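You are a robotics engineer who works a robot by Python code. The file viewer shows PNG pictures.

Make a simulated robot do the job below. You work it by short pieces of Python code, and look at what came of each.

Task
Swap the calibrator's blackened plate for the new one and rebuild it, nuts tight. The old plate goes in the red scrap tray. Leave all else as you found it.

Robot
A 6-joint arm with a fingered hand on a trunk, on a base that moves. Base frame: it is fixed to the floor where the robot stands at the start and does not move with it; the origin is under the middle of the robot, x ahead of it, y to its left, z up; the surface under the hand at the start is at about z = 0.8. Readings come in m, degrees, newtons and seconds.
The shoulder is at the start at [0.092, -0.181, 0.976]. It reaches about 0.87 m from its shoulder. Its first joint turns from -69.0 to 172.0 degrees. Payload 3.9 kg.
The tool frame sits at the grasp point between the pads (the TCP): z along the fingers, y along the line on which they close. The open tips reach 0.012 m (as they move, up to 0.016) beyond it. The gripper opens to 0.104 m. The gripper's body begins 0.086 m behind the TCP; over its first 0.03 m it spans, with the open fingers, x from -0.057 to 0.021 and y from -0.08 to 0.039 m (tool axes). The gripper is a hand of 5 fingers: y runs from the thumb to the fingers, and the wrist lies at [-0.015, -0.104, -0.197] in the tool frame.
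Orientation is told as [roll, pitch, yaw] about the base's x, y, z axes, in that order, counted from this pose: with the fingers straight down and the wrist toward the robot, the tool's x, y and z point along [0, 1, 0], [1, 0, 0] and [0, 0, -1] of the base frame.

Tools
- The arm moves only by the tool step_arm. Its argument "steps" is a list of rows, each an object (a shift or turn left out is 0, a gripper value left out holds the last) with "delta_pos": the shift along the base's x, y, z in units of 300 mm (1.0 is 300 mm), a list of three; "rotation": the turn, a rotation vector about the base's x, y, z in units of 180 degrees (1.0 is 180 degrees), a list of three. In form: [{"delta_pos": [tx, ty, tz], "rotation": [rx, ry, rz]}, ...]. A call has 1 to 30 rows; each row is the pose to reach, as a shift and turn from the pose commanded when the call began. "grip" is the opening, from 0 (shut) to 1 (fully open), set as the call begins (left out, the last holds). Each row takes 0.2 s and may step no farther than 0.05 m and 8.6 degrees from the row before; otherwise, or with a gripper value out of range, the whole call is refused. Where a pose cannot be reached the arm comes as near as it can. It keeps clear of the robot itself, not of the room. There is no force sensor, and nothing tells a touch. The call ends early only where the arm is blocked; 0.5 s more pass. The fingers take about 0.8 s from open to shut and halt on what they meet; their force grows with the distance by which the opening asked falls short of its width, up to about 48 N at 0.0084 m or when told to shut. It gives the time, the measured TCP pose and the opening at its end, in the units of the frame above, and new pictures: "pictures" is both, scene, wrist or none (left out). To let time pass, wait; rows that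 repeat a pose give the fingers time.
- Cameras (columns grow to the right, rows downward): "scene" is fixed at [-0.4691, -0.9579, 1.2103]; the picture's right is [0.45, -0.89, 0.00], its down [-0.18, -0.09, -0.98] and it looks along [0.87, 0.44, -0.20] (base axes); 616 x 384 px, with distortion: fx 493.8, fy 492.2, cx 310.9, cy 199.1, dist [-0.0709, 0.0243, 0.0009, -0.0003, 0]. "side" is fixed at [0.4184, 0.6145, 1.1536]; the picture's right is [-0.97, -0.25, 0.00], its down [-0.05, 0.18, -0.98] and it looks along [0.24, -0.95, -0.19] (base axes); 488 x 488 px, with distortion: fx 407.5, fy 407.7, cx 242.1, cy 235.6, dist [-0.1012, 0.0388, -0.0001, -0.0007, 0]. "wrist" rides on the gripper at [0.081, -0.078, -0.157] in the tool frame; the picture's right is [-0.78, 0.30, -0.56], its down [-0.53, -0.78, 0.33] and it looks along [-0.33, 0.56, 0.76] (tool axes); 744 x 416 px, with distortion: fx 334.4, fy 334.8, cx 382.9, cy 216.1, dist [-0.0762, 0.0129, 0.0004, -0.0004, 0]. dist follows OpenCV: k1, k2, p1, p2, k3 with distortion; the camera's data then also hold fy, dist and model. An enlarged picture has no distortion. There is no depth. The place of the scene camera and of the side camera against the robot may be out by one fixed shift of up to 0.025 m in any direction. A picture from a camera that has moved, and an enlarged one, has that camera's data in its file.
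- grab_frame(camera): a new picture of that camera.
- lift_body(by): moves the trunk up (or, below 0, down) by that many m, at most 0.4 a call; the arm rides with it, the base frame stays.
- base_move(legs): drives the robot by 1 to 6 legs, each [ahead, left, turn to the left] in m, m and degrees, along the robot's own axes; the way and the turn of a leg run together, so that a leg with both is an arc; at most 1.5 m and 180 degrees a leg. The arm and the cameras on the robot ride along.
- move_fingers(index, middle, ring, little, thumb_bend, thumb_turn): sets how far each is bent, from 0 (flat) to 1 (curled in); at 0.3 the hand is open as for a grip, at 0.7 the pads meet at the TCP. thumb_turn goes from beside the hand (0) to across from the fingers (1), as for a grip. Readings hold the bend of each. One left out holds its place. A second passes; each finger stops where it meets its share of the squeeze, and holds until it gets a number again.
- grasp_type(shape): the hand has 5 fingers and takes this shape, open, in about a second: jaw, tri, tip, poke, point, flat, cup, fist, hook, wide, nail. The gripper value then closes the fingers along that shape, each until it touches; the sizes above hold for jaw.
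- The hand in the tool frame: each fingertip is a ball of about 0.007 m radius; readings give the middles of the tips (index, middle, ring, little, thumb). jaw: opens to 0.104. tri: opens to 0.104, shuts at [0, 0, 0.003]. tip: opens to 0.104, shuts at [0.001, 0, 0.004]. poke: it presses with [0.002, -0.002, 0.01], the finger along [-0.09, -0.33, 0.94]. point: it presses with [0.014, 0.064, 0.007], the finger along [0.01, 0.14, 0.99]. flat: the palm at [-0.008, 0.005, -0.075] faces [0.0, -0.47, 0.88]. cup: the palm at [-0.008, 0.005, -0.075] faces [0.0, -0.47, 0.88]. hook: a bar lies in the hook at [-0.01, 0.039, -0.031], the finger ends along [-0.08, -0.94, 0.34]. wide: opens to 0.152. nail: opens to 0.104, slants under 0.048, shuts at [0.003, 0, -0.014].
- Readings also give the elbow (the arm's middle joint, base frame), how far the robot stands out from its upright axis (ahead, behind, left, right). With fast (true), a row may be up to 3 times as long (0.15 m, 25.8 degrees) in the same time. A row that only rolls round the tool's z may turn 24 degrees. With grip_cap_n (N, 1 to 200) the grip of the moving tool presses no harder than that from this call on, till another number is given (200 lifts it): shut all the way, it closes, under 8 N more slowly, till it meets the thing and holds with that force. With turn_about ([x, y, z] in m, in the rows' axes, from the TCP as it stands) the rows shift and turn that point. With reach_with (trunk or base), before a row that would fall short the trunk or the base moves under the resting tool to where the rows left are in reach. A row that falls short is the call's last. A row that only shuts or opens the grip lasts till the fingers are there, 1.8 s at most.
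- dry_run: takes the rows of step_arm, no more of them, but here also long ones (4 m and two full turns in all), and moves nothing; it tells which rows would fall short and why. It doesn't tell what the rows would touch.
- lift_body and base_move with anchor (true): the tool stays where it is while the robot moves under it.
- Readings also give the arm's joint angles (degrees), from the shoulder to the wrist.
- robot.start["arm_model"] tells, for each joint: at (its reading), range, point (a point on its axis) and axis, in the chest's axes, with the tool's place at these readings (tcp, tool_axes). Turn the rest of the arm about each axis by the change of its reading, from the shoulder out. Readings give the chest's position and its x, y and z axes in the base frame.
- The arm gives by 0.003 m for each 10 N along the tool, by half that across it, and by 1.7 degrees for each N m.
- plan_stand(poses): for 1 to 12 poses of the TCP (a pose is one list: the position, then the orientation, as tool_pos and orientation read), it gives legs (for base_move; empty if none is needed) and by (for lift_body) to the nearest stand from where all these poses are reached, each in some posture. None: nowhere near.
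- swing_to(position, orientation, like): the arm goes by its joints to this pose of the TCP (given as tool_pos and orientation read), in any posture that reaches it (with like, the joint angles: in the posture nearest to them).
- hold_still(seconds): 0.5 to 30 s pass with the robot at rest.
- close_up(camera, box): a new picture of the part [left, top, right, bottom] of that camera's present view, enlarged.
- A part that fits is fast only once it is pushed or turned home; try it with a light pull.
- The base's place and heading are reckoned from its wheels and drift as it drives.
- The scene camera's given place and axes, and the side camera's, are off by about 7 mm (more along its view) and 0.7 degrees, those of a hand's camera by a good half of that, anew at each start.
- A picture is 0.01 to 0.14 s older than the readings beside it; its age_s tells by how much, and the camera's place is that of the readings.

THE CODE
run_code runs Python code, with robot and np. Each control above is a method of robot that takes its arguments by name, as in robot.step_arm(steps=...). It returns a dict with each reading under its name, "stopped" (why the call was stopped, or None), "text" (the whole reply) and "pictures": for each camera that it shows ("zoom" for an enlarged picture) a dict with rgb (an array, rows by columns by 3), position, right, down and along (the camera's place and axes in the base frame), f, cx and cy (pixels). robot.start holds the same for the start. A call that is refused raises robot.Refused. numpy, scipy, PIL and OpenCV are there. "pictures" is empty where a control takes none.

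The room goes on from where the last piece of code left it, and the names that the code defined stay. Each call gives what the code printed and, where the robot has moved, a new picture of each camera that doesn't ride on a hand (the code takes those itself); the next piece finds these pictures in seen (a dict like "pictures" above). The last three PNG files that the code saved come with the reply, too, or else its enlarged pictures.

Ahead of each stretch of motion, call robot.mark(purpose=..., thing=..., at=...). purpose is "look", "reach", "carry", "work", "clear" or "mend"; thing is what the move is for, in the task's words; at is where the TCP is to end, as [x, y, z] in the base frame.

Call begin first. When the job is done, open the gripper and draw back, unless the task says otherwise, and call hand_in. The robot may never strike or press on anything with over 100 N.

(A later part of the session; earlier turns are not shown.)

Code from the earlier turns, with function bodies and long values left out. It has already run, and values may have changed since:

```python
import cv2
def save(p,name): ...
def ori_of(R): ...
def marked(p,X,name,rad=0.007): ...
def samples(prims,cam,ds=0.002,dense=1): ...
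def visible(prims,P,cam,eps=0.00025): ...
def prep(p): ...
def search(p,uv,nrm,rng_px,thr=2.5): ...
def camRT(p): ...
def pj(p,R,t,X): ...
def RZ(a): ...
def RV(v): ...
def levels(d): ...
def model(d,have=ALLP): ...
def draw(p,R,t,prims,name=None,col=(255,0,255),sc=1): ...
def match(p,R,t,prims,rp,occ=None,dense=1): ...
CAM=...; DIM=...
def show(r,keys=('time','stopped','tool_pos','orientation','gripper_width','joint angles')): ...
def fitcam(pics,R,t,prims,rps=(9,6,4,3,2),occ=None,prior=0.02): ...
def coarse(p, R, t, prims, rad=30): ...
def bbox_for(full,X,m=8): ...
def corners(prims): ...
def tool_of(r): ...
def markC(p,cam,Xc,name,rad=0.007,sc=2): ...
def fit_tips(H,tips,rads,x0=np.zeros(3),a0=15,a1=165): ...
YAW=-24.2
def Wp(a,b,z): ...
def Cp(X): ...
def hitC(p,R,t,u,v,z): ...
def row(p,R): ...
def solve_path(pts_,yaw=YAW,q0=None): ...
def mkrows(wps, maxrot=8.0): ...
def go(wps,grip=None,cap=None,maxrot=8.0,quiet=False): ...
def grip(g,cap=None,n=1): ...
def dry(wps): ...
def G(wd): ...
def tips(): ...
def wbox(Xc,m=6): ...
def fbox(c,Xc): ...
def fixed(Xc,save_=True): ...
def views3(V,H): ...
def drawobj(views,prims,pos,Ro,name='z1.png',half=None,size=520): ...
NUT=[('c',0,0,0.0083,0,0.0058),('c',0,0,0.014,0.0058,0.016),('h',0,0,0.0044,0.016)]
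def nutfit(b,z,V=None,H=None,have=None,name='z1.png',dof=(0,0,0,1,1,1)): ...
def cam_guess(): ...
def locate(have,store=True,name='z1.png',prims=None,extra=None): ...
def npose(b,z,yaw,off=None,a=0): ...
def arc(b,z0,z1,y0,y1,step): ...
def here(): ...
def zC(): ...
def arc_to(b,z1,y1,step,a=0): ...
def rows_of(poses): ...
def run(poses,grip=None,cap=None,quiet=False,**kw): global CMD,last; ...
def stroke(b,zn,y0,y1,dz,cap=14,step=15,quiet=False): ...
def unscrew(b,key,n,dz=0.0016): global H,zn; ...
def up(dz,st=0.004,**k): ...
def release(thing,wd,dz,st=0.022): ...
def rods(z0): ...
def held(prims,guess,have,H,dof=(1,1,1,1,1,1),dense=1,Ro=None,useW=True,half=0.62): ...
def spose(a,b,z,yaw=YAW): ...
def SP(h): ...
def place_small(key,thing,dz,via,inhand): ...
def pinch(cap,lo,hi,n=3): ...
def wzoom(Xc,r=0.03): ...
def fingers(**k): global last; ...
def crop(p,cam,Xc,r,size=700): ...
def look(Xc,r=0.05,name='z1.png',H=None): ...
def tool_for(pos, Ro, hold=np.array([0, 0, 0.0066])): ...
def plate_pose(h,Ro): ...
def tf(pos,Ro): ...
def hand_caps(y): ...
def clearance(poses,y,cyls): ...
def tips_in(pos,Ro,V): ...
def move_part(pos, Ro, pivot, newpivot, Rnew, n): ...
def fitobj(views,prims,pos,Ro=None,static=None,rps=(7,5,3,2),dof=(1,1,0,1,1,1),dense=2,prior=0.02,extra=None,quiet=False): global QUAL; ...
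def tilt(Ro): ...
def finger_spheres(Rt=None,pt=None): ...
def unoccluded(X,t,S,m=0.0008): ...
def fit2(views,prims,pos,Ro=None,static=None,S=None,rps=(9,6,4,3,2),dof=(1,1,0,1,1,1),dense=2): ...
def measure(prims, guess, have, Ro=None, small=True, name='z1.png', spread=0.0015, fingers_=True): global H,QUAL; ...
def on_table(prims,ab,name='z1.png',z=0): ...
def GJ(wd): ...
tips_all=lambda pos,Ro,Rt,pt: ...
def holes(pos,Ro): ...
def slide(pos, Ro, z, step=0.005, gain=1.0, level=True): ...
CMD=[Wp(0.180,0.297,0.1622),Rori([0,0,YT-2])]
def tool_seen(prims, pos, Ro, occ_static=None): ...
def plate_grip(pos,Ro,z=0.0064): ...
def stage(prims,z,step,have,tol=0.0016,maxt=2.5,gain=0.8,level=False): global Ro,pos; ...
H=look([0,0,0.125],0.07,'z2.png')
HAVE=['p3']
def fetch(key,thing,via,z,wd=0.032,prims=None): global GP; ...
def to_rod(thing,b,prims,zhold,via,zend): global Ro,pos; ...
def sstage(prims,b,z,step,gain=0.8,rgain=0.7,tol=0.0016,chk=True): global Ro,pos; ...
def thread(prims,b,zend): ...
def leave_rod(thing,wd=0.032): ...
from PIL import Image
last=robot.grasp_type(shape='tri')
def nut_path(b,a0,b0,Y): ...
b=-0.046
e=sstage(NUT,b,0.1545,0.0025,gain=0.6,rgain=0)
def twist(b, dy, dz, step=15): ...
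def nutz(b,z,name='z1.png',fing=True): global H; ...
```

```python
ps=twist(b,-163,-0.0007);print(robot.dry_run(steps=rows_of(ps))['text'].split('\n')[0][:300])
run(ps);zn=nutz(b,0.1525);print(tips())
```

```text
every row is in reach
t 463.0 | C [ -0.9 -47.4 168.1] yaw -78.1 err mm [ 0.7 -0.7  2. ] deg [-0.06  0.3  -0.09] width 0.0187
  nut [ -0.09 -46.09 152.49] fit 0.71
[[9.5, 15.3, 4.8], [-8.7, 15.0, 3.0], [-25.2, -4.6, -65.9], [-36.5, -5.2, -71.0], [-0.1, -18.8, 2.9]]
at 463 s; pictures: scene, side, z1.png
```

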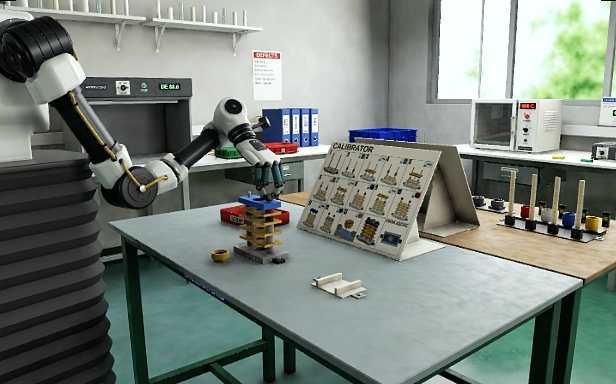

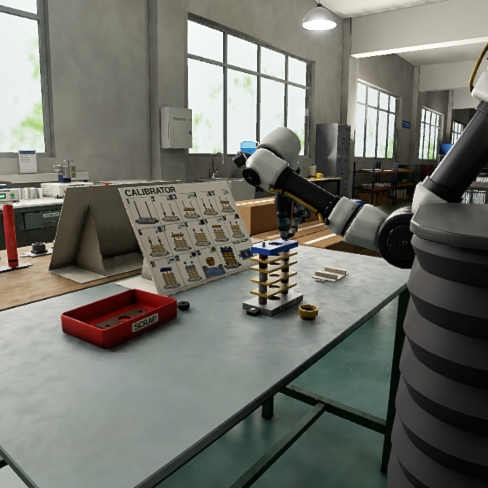

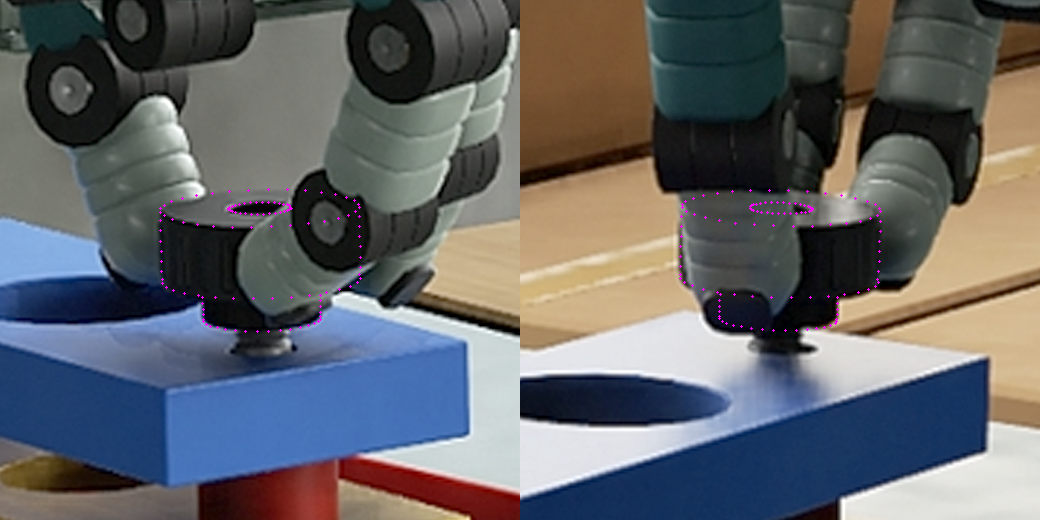

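```python
YA,YB=YAW-82,YAW+97.5
# first swing back: open, stand the hand upright on the way
y0=ori_of(CMD[1])[2];z=zn+0.0156
p1,R1=npose(b,z,y0+5)
n=8;rows=[(CMD[0].copy(),CMD[1].copy()),(p1,R1)]+[npose(b,z,y0+5+(YB-y0-5)*k/n) for k in range(1,n+1)]
run(rows,grip=G(0.040))
run(here()+arc_to(b,z-0.0007,YA,15),grip=0,cap=14)
zn=nutz(b,zn-0.0006)
for i in range(2):
    z0=zn;stroke(b,zn,YB,YA,-0.0007);zn=nutz(b,zn-0.0006)
    assert 0.00035<z0-zn<0.0009
```

```text
t 466.5 | C [  0.  -47.8 169.2] yaw 97.4 err mm [-1.  -1.4  1.1] deg [ 0.19  0.13 -0.1 ] width 0.0402
t 470.4 | C [  0.  -45.3 168.2] yaw -82.3 err mm [1.1 0.4 0.8] deg [ 0.   0.  -0.3] width 0.0193
  nut [ -0.18 -45.93 151.77] fit 0.71
t 477.4 | C [ -2.5 -46.3 166.5] yaw -81.8 err mm [-1.4 -0.7 -0.2] deg [-0.06 -0.31  0.2 ] width 0.0202
  nut [ -0.09 -45.85 151.31] fit 0.72
t 485.3 | C [ -2.  -46.4 166.3] yaw -82.2 err mm [-0.9 -0.8  0.1] deg [ 0.1   0.01 -0.2 ] width 0.0196
  nut [ -0.16 -45.89 150.57] fit 0.62
at 485 s; pictures: scene, side, z1.png
```

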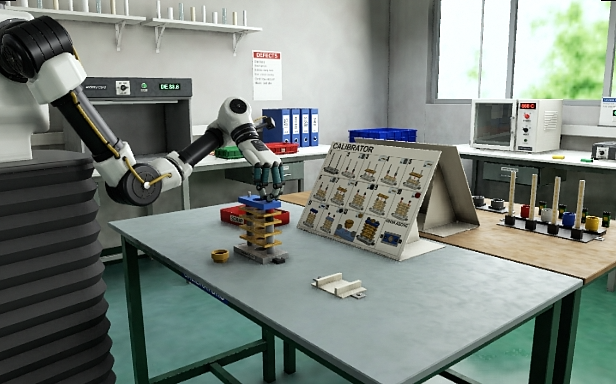

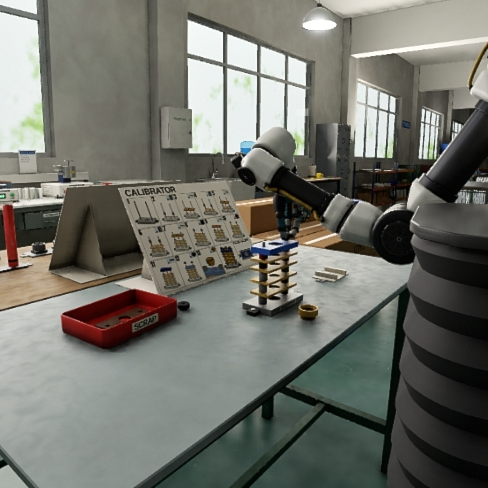

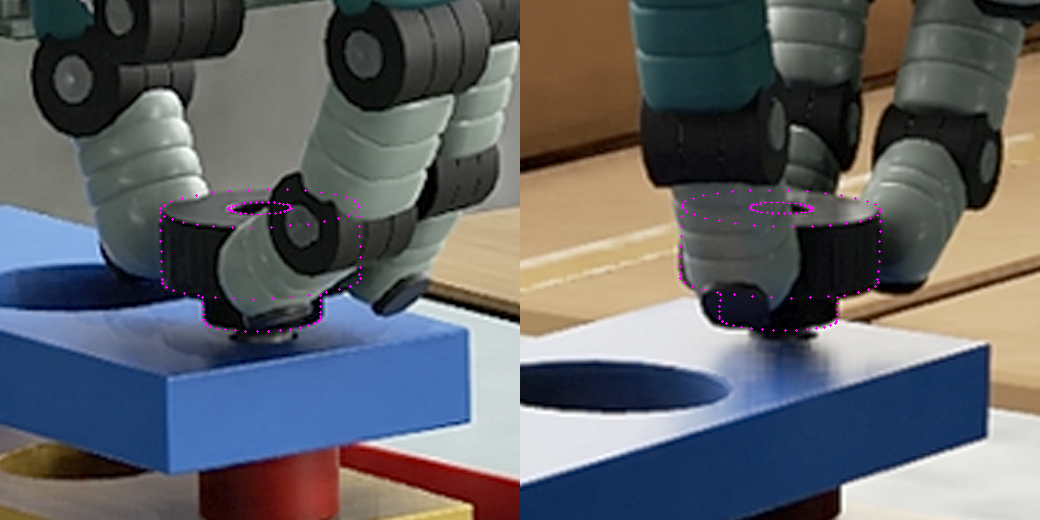

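```python
for i in range(3):
    z0=zn;stroke(b,zn,YB,YA,-0.0006);zn=nutz(b,zn-0.0006)
    assert 0.0003<z0-zn<0.00095
print(tips())
```

```text
t 493.4 | C [ -1.5 -46.8 165.1] yaw -82.0 err mm [-0.4 -1.2 -0.5] deg [-0.03  0.2   0.  ] width 0.0217
  nut [  0.04 -45.62 149.88] fit 0.69
t 500.9 | C [  0.  -45.8 164.7] yaw -82.1 err mm [ 1.1 -0.2 -0.2] deg [ 0.1   0.01 -0.1 ] width 0.017
  nut [ -0.1  -45.9  149.31] fit 0.68
t 508.4 | C [ -1.  -45.1 164.6] yaw -82.4 err mm [0.1 0.6 0.3] deg [-0.13  0.18 -0.4 ] width 0.0215
  nut [ -0.09 -45.85 148.78] fit 0.70
[[9.1, 18.0, 2.8], [-8.7, 17.4, 2.3], [-24.8, -5.1, -64.6], [-37.3, -7.5, -69.7], [-1.1, -16.8, 3.4]]
at 508 s; pictures: scene, side, z1.png
```

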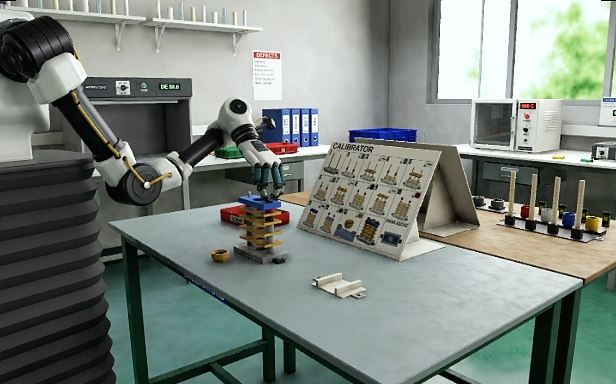

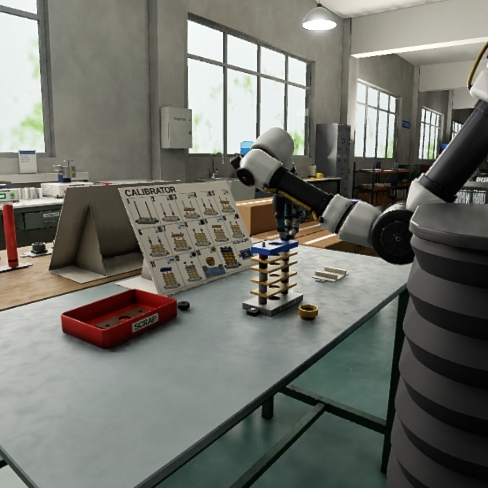

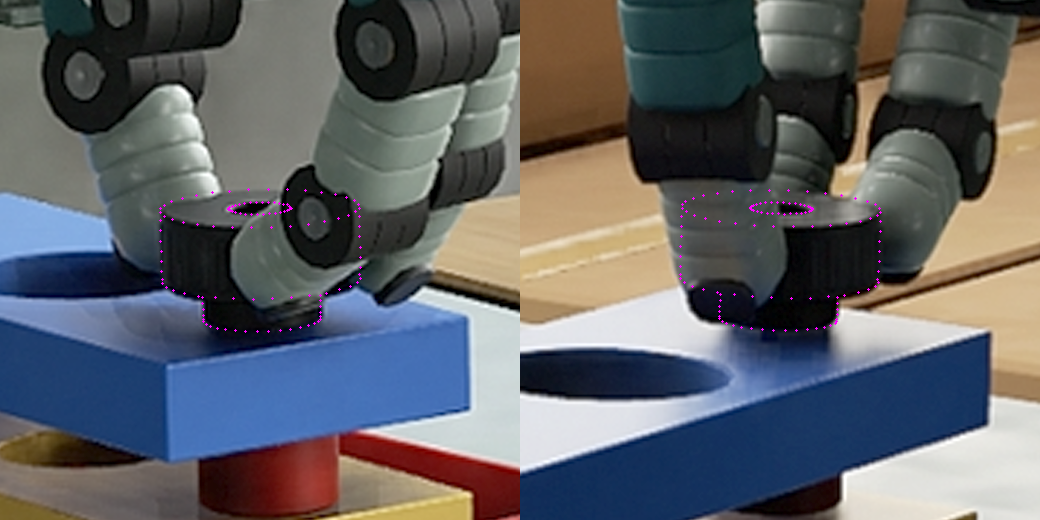

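```python
stroke(b,zn,YB,YA,-0.0006);zn=nutz(b,zn-0.0006);print(tips())
p=wzoom([0,b,0.158],0.022);save(p,'z2.png')
```

```text
t 515.4 | C [ -0.5 -46.9 163.7] yaw -82.3 err mm [ 0.6 -1.3 -0.1] deg [-0.01  0.1  -0.3 ] width 0.0207
  nut [ -0.04 -45.87 148.13] fit 0.76
[[8.1, 15.8, 3.5], [-8.9, 16.5, 3.4], [-24.5, -5.3, -64.6], [-37.4, -4.9, -70.0], [-1.0, -19.0, 1.7]]
at 515 s; pictures: scene, side, z1.png, z2.png
```

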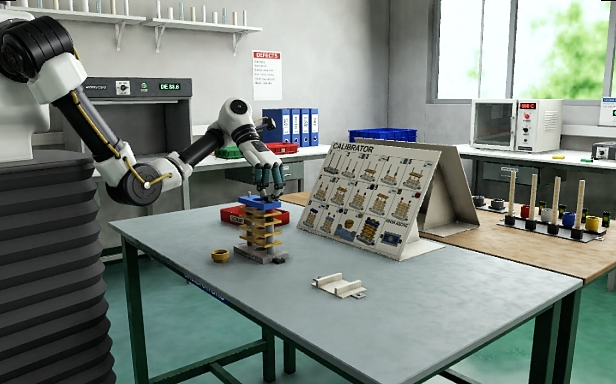

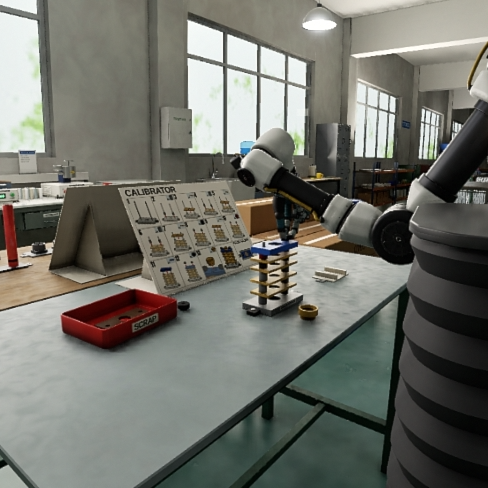

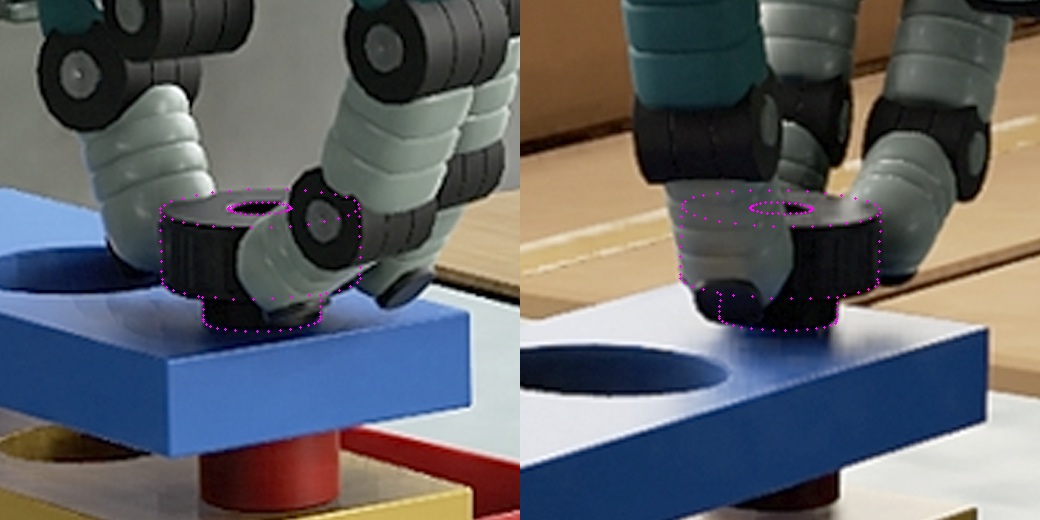

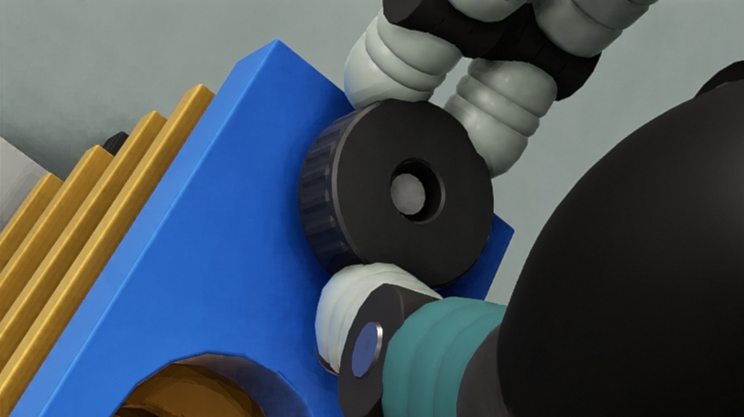

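```python
import matplotlib
def unwrap(p,R,t,c,zs=(0.008,0.0135),r=0.014):
    th=np.radians(np.arange(0,360,0.5));zz=np.linspace(*zs,24);out=[]
    for z in zz[::-1]:
        P=np.c_[c[0]+r*np.cos(th),c[1]+r*np.sin(th),np.full(len(th),c[2]+z)]
        uv=pj(p,R,t,P).astype(np.float32);out.append(cv2.remap(p['rgb'].astype(np.float32).mean(2),uv[None,:,0],uv[None,:,1],cv2.INTER_LINEAR)[0])
    out=np.array(out);d=t[:2]-np.array(c[:2]);d/=np.linalg.norm(d);vis=np.cos(th)*d[0]+np.sin(th)*d[1]>0.25
    out[:,~vis]=0;return out
def knurl(b,z,N=3):
    c=np.array([0,b,z]);o={}
    for cam in('scene','side'):
        o[cam]=np.mean([unwrap(fixed(c+[0,0,0.008],False)[cam],*CAM[cam],c) for _ in range(N)],0)
    R,t=cam_guess();p=wzoom(c+[0,0,0.01],0.022)
    f=fit2([(p,R,t)],NUT,c,None,None,finger_spheres(*tool_of(last)),dof=(0,0,0,1,1,0),rps=(14,8,5,3,2))
    o['wrist']=unwrap(p,R,t,f[0]);o['pic']=p;o['yaw']=last['orientation'][2]-YAW;return o
def showk(Ks,name='z1.png'):
    rows=[]
    for cam in('scene','side','wrist'):
        for K in Ks:
            im=np.clip((K[cam]-10)*(5 if cam!='wrist' else 3.5),0,255).astype(np.uint8);rows+=[cv2.resize(im,(1440,48)),np.full((3,1440),255,np.uint8)]
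        rows.append(np.full((12,1440),128,np.uint8))
    Image.fromarray(np.vstack(rows)).save(name)
K0=knurl(b,zn);showk([K0])
```

```text
Traceback (most recent call last):
  File "code129", line 1, in <module>
    import matplotlib
ModuleNotFoundError: No module named 'matplotlib'
at 515 s; pictures: none, as the robot has not moved
```

```python
def unwrap(p,R,t,c,zs=(0.008,0.0135),r=0.014):
    th=np.radians(np.arange(0,360,0.5));zz=np.linspace(*zs,24);out=[];g=p['rgb'].astype(np.float32).mean(2)
    for z in zz[::-1]:
        P=np.c_[c[0]+r*np.cos(th),c[1]+r*np.sin(th),np.full(len(th),c[2]+z)]
        uv=pj(p,R,t,P).astype(np.float32);out.append(cv2.remap(g,uv[None,:,0].copy(),uv[None,:,1].copy(),cv2.INTER_LINEAR)[0])
    out=np.array(out);d=t[:2]-np.array(c[:2]);d/=np.linalg.norm(d);vis=np.cos(th)*d[0]+np.sin(th)*d[1]>0.25
    out[:,~vis]=0;return out
def knurl(b,z,N=3):
    c=np.array([0,b,z]);o={};Hs=[fixed(c+[0,0,0.008],False) for _ in range(N)]
    for cam in('scene','side'):
        o[cam]=np.mean([unwrap(h[cam],*CAM[cam],c) for h in Hs],0)
    R,t=cam_guess();p=wzoom(c+[0,0,0.01],0.022)
    f=fit2([(p,R,t)],NUT,c,None,None,finger_spheres(*tool_of(last)),dof=(0,0,0,1,1,0),rps=(14,8,5,3,2))
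    o['wrist']=unwrap(p,R,t,f[0]);o['pic']=p;o['yaw']=last['orientation'][2]-YAW;return o
def showk(Ks,name='z1.png'):
    rows=[]
    for cam in('scene','side','wrist'):
        for K in Ks:
            im=np.clip((K[cam]-8)*(6 if cam!='wrist' else 3.5),0,255).astype(np.uint8);rows+=[cv2.resize(im,(1440,48)),np.full((3,1440),255,np.uint8)]
        rows.append(np.full((12,1440),128,np.uint8))
    Image.fromarray(np.vstack(rows)).save(name)
K0=knurl(b,zn);showk([K0])
```

```text
at 515 s; pictures: z1.png
```

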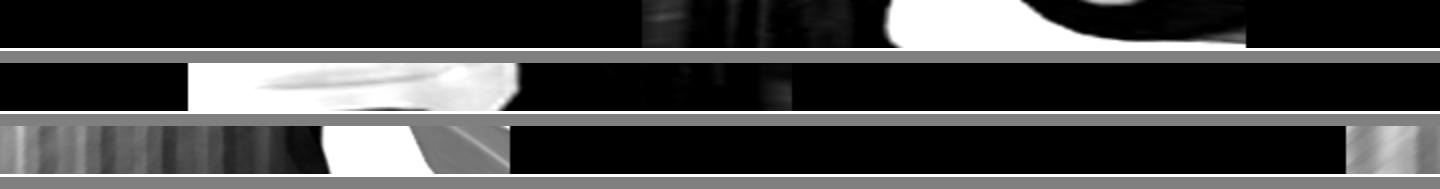

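```python
z=0.148+0.0156
run(here()+arc_to(b,z,YAW+60,22.6),grip=G(0.040),quiet=True)
run(here()*2,grip=0,cap=38);print(tips());K1=knurl(b,0.148)
run(arc_to(b,z-0.0001,YAW+25,9));print(tips());K2=knurl(b,0.148);zn=nutz(b,0.148,name='z2.png')
showk([K0,K1,K2]);save(K2['pic'],'z3.png')
```

```text
t 520.1 | C [  0.8 -47.1 164.5] yaw 60.1 err mm [ 0.2 -0.2  0.9] deg [0.15 0.26 0.1 ] width 0.0142
[[8.6, 16.6, 5.0], [-8.8, 13.8, 3.2], [-25.2, -6.0, -62.2], [-36.2, -8.0, -68.5], [-1.1, -16.6, 2.7]]
t 521.4 | C [  0.2 -50.9 163. ] yaw 24.9 err mm [ 0.3 -3.8 -0.5] deg [ 0.09  0.04 -0.1 ] width 0.0117
[[11.4, 17.3, 4.6], [-11.2, 10.4, 1.7], [-24.7, -4.5, -64.8], [-37.9, -5.9, -71.3], [-6.8, -13.0, 0.5]]
  nut [ -0.01 -46.02 148.07] fit 0.75
at 521 s; pictures: scene, side, z2.png, z1.png, z3.png
```

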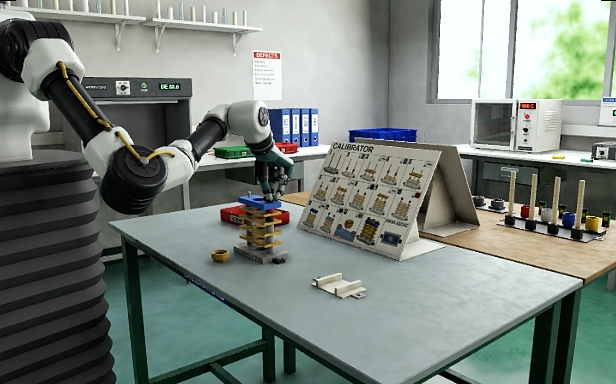

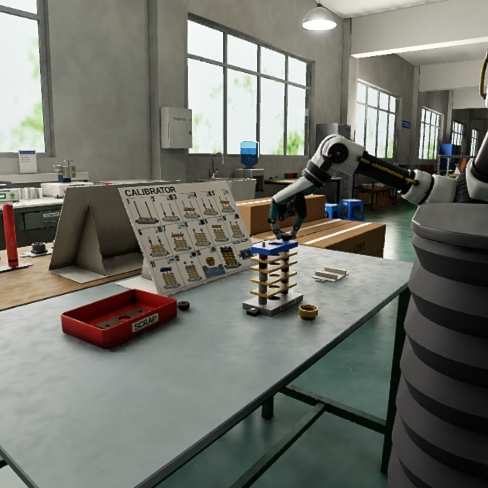

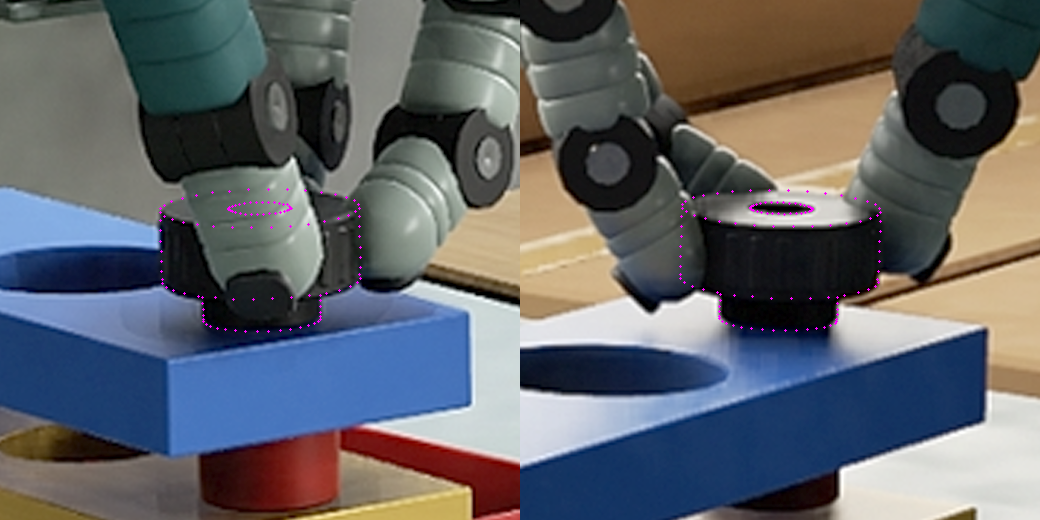

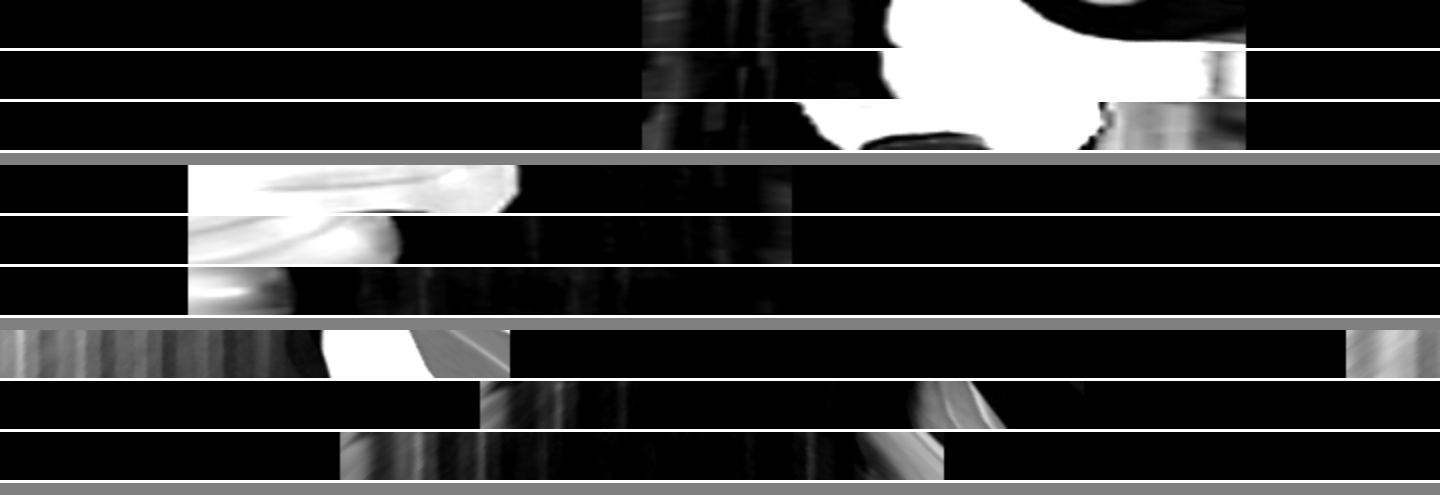

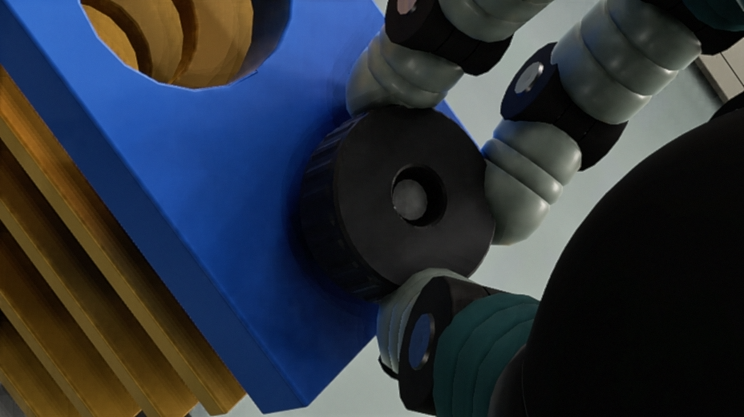

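```python
from scipy.ndimage import gaussian_filter1d as gf
def prof(K,cam):
    s=K[cam][4:20].mean(0);ok=(s>0.5)&(K[cam].max(0)<(40 if cam!='wrist' else 70))
    from scipy.ndimage import binary_erosion
    ok=binary_erosion(np.r_[ok,ok,ok],iterations=8)[720:1440]
    l=np.log(s+4)*ok;m=gf(l,14,mode='wrap')/np.maximum(gf(ok*1.0,14,mode='wrap'),1e-3);return (l-m)*ok,ok
def plotk(Ks,name='z1.png',cams=('scene','side','wrist')):
    im=np.full((len(Ks)*len(cams)*90,1440,3),255,np.uint8);i=0
    for x in range(0,1440,40):cv2.line(im,(x,0),(x,im.shape[0]),(225,225,225) if x%120 else (170,170,170),1)
    for cam in cams:
        for K in Ks:
            s,ok=prof(K,cam);y=45+i*90-s*130
            for k in range(719):
                if ok[k] and ok[k+1]:cv2.line(im,(2*k,int(y[k])),(2*k+2,int(y[k+1])),(0,0,0),1,cv2.LINE_AA)
            cv2.putText(im,'%s %.0f'%(cam,K['yaw']),(1290,i*90+20),0,0.5,(200,0,0));i+=1
    Image.fromarray(im).save(name)
plotk([K0,K1,K2])
th=np.radians(np.arange(0,360,0.5))
for K in(K0,K1,K2):
    for cam in('scene','side','wrist'):
        s,ok=prof(K,cam);F=np.array([abs((s*np.exp(-1j*n*th)).sum()) for n in range(12,100)]);print(round(K['yaw']),cam,ok.sum()/2,[(int(n+12),round(F[n],1)) for n in np.argsort(-F)[:5]])
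ims=[(255*(K['pic']['rgb']/255.)**0.45).astype(np.uint8)[:,220:560] for K in(K0,K1,K2)];Image.fromarray(cv2.resize(np.hstack(ims),None,fx=1.5,fy=1.5)).save('z2.png')
```

```text
-82 scene 53.5 [(18, np.float64(7.0)), (17, np.float64(6.6)), (19, np.float64(6.6)), (16, np.float64(5.5)), (20, np.float64(5.4))]
-82 side 61.0 [(24, np.float64(5.5)), (17, np.float64(5.5)), (16, np.float64(5.4)), (25, np.float64(5.2)), (23, np.float64(5.0))]
-82 wrist 106.5 [(23, np.float64(14.9)), (24, np.float64(14.2)), (22, np.float64(12.4)), (25, np.float64(10.1)), (21, np.float64(7.3))]
60 scene 52.0 [(18, np.float64(5.0)), (17, np.float64(4.9)), (19, np.float64(4.7)), (42, np.float64(4.7)), (43, np.float64(4.6))]
60 side 96.5 [(22, np.float64(12.2)), (21, np.float64(11.8)), (20, np.float64(10.4)), (19, np.float64(10.1)), (23, np.float64(9.8))]
60 wrist 134.5 [(23, np.float64(17.4)), (19, np.float64(15.5)), (15, np.float64(15.0)), (24, np.float64(13.9)), (14, np.float64(13.8))]
25 scene 54.5 [(19, np.float64(9.0)), (22, np.float64(8.8)), (16, np.float64(7.7)), (25, np.float64(7.3)), (17, np.float64(6.9))]
25 side 128.0 [(19, np.float64(12.1)), (20, np.float64(12.1)), (18, np.float64(10.9)), (14, np.float64(10.7)), (21, np.float64(10.2))]
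25 wrist 143.0 [(21, np.float64(22.0)), (22, np.float64(20.9)), (25, np.float64(18.9)), (26, np.float64(17.2)), (18, np.float64(16.1))]
at 521 s; pictures: z1.png, z2.png
```

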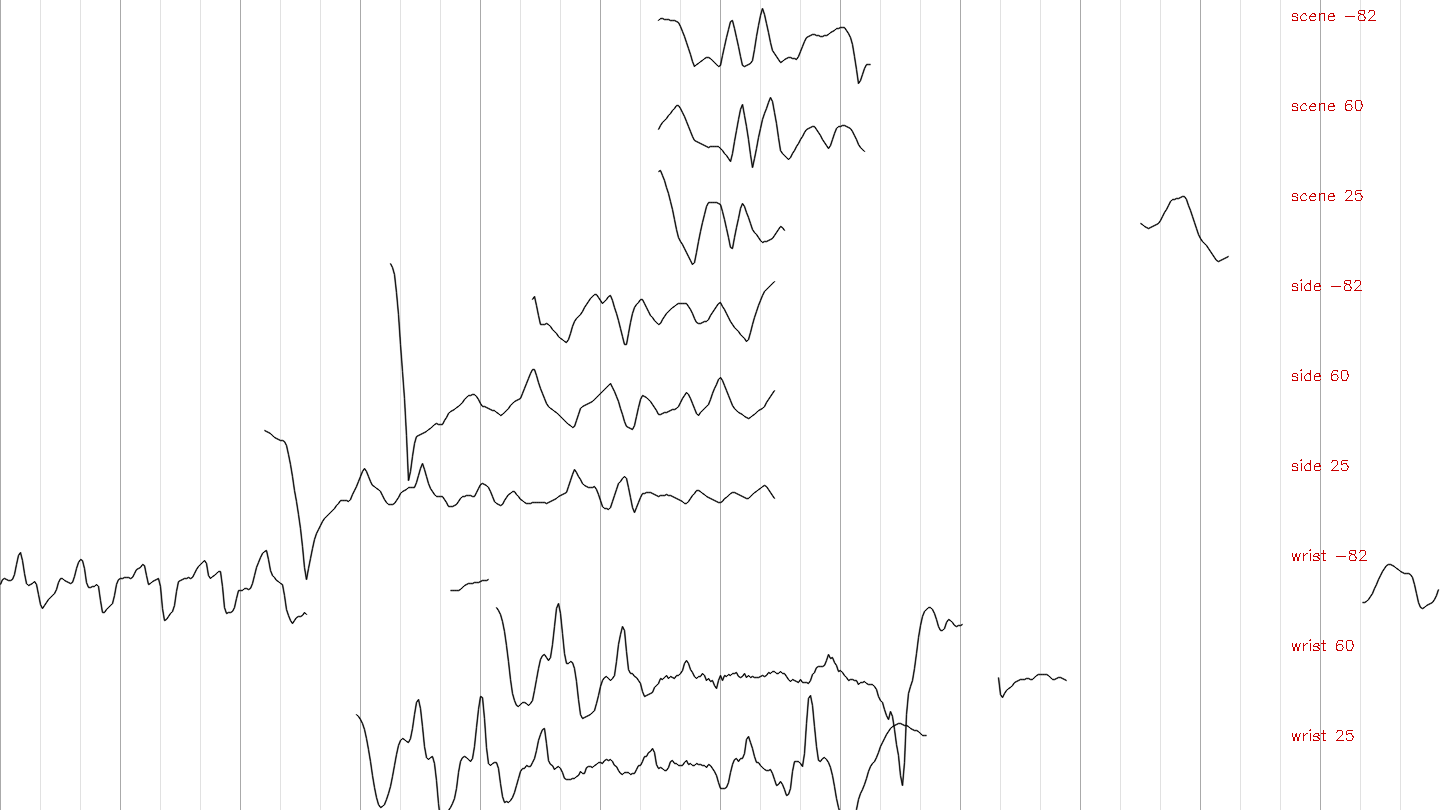

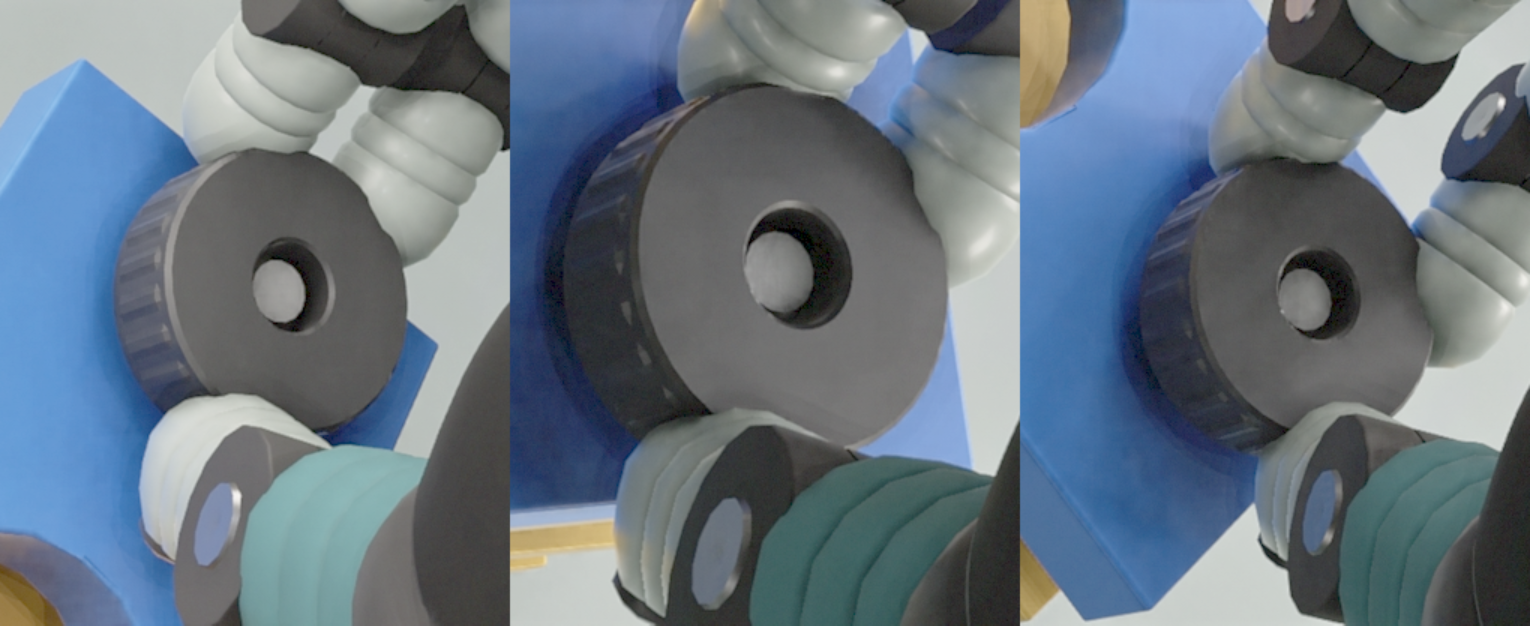

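```python
def kshift(Ka,Kb):
    # turn of the nut between two looks (deg, modulo 15), from the hand camera; hand-relative comparison
    dy=Kb['yaw']-Ka['yaw'];sa,oa=prof(Ka,'wrist');sb,ob=prof(Kb,'wrist');out=[]
    for d in np.arange(dy-7.5,dy+7.6,0.5):
        k=int(round(d*2));x=np.roll(sa,k);m=np.roll(oa,k)&ob;out.append(((x*sb*m).sum()/np.sqrt((x*x*m).sum()*(sb*sb*m).sum()),d))
    c,d=max(out);print('  hand turned %.1f; nut turned %.1f mod 15 (corr %.2f)'%(dy,d,c));return d
kshift(K1,K2)
run(arc_to(b,z-0.0001,YAW+15,5));print(tips());K3=knurl(b,0.148);kshift(K2,K3);plotk([K2,K3]);save(K3['pic'],'z3.png')
```

```text
hand turned -35.2; nut turned -35.2 mod 15 (corr 0.45)
t 522.2 | C [ -0.5 -50.1 163.4] yaw 15.0 err mm [-0.3 -3.1 -0.1] deg [-0.03  0.1  -0.  ] width 0.0115
[[11.0, 17.1, 4.8], [-12.0, 8.7, 2.5], [-24.7, -4.5, -64.8], [-37.9, -5.9, -71.3], [-3.7, -13.2, 2.0]]
  hand turned -9.9; nut turned -14.9 mod 15 (corr 0.86)
at 522 s; pictures: scene, side, z1.png, z3.png
```

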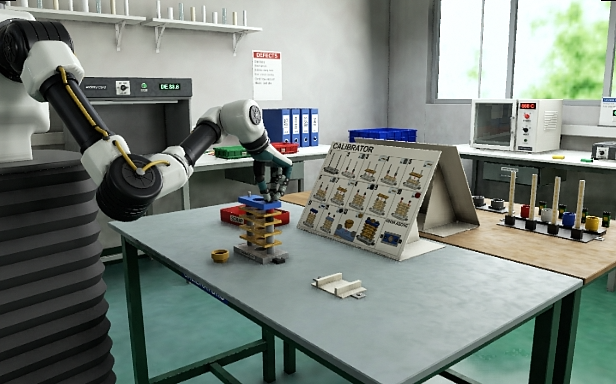

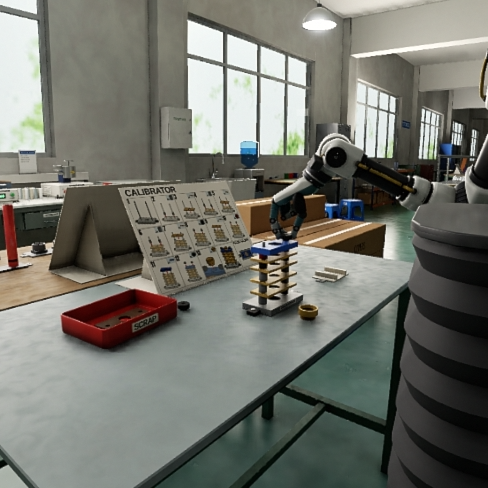

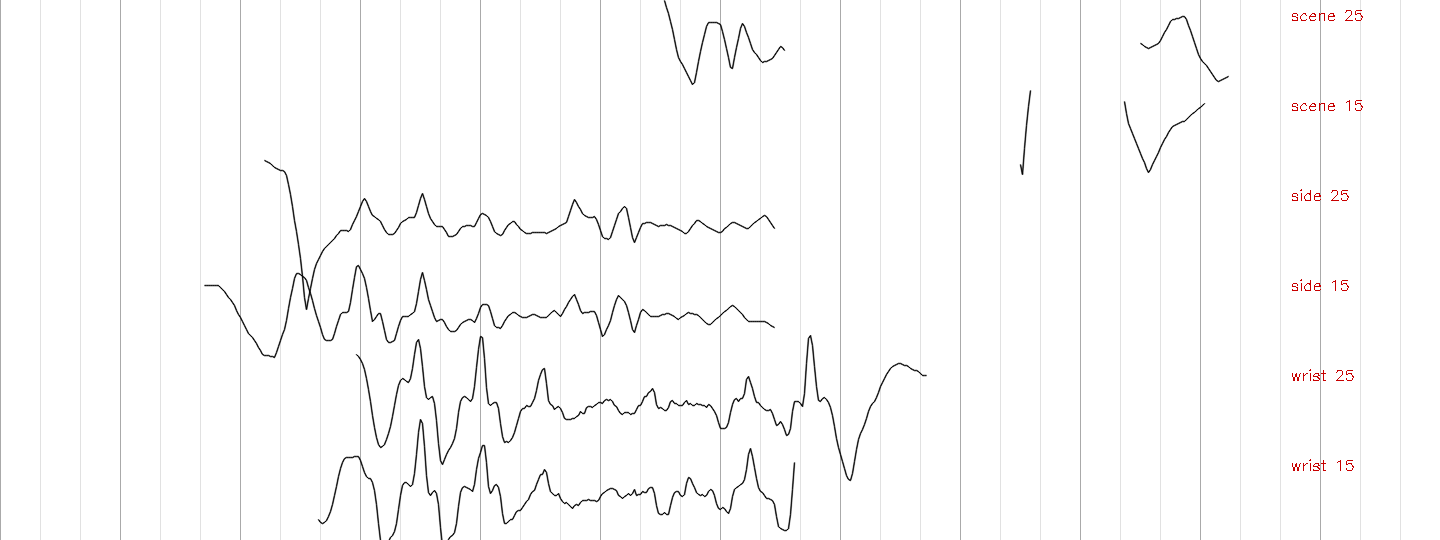

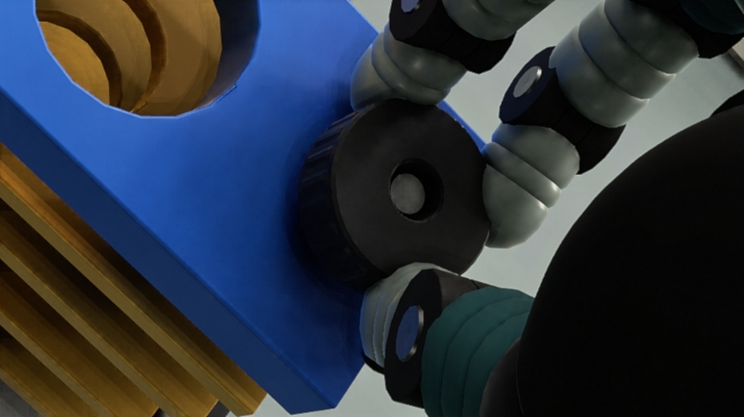

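```python
run(arc_to(b,z-0.0002,YAW-22,7.5));print(tips());K4=knurl(b,0.148);kshift(K3,K4);zn=nutz(b,0.148,name='z2.png');plotk([K3,K4],cams=('side','wrist'));save(K4['pic'],'z3.png')
print(last['text'])
```

```text
t 523.6 | C [ -4.9 -52.  162.4] yaw -21.6 err mm [-4.  -5.2 -1. ] deg [-0.41  0.06  0.4 ] width 0.0109
[[9.6, 19.4, 4.4], [-9.2, 8.4, 2.2], [-24.7, -4.5, -64.8], [-37.9, -5.9, -71.3], [1.1, -14.3, 1.6]]
  hand turned -36.6; nut turned -43.1 mod 15 (corr 0.66)
  nut [  0.01 -45.95 147.95] fit 0.77
time: 523.6
tool_pos: [0.5468, -0.3372, 0.9613]
orientation: [-0.4, -0.1, -45.8]
gripper_width: 0.0109
shape: tri
bend: [0.59, 0.7, 1.0, 1.0, 0.63, 1.0]
fingertips: [[0.0096, 0.0194, 0.0044], [-0.0092, 0.0084, 0.0022], [-0.0247, -0.0045, -0.0648], [-0.0379, -0.0059, -0.0713], [0.0011, -0.0143, 0.0016]]
joint angles: [10.1, 18.2, 0.0, 114.9, -3.3, -94.0, 34.6]
elbow: [0.2128, -0.1864, 0.9975]
joints allow a turn about the tool's z of: [60.0, -120.0]
trunk travel left (down, up): [-0.405, 0.052]
robot x, y, heading: [0.1797, 0.113, -11.8]
stands out: [0.497, 0.311, 0.284, 0.427]
chest position: [0.1514, 0.1115, 1.3014]
chest axes: [[0.9789, -0.2041, -0.0076], [0.2041, 0.9789, 0.0043], [0.0066, -0.0058, 1.0]]
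at 524 s; pictures: scene, side, z2.png, z1.png, z3.png
```

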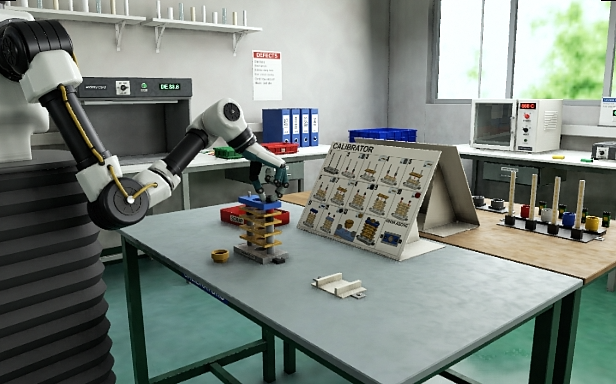

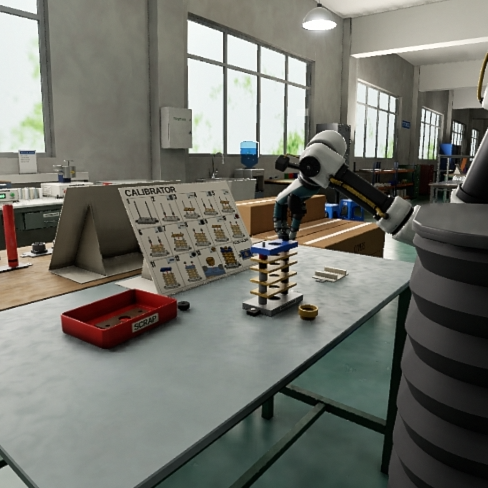

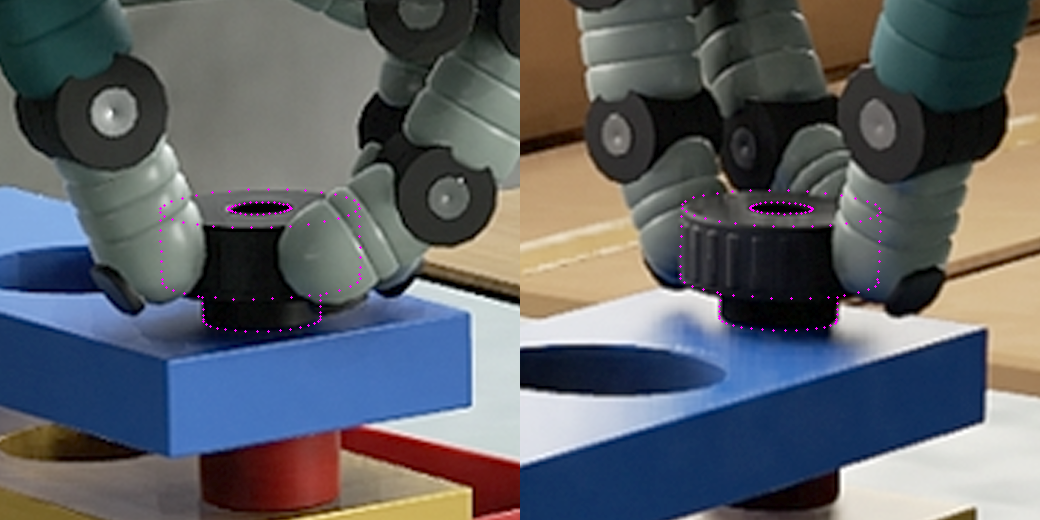

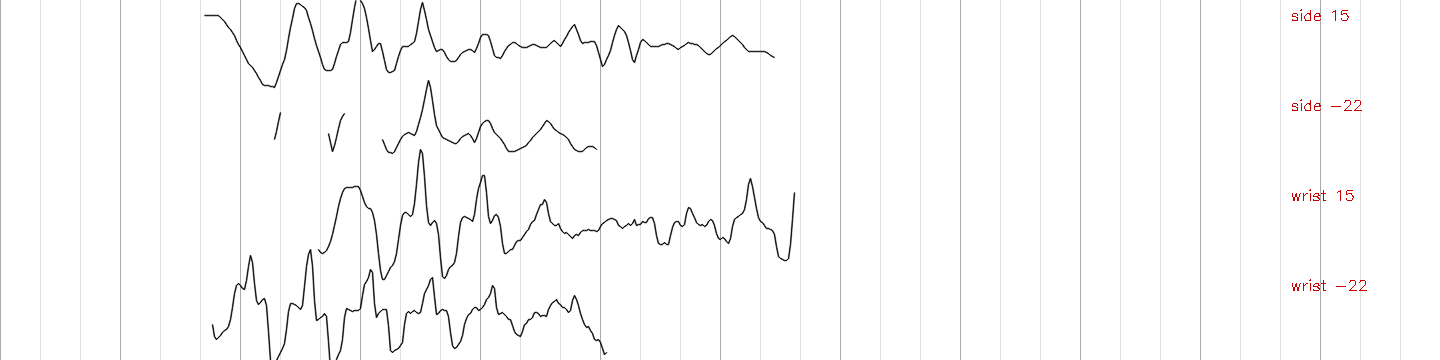

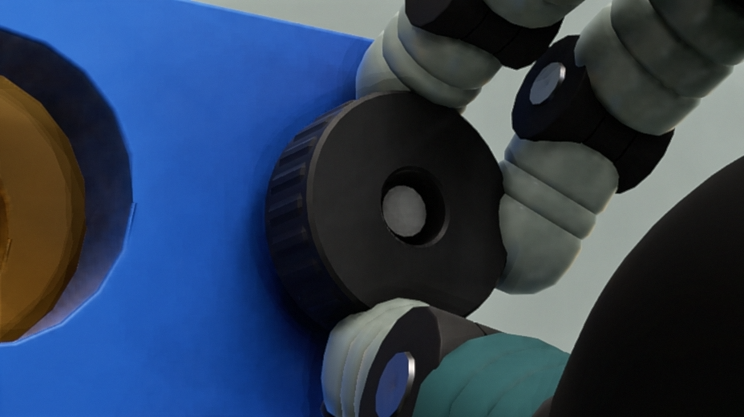

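```python
OFFT=np.array([-0.0008,0.0005,0])
def tpose(b,y):return npose(b,0.1636,YAW+y,off=OFFT)
run(here()+[tpose(b,-22)],grip=G(0.036));K5=knurl(b,0.148);kshift(K4,K5)
H=fixed([0,b,0.16],False);nutfit(b,0.148,None,H,name='z2.png')
run(here()*2,grip=0,cap=36);print(tips())
run([tpose(b,y) for y in(-26,-30,-33)]);print(tips());K6=knurl(b,0.148);kshift(K5,K6)
plotk([K4,K5,K6],cams=('side','wrist'));save(K6['pic'],'z3.png')
```

```text
t 525.3 | C [ -1.1 -45.3 163.7] yaw -22.1 err mm [-0.9 -0.3  0.1] deg [ 0.   0.  -0.1] width 0.035
  hand turned -0.5; nut turned 0.5 mod 15 (corr 0.90)
  obj at [ -0.01 -45.98 147.89] rot [0. 0. 0.] n 458 med 0.33 in 0.82
t 527.2 | C [ -0.1 -46.5 164. ] yaw -22.4 err mm [ 0.  -1.4  0.4] deg [-0.22 -0.02 -0.4 ] width 0.0143
[[11.3, 15.4, 4.3], [-7.8, 16.7, 3.4], [-25.4, -6.2, -64.6], [-35.4, -6.1, -69.1], [-3.4, -16.2, 1.9]]
t 528.2 | C [ -2.6 -50.2 163.4] yaw -33.0 err mm [-2.6 -5.1 -0.2] deg [-0.5  -0.03 -0.  ] width 0.0151
[[3.1, 16.4, 3.3], [-7.3, 12.9, 2.2], [-24.4, -4.9, -66.2], [-36.8, -5.6, -69.6], [-5.2, -16.1, 1.9]]
  hand turned -10.9; nut turned -18.4 mod 15 (corr 0.90)
at 528 s; pictures: scene, side, z2.png, z1.png, z3.png
```

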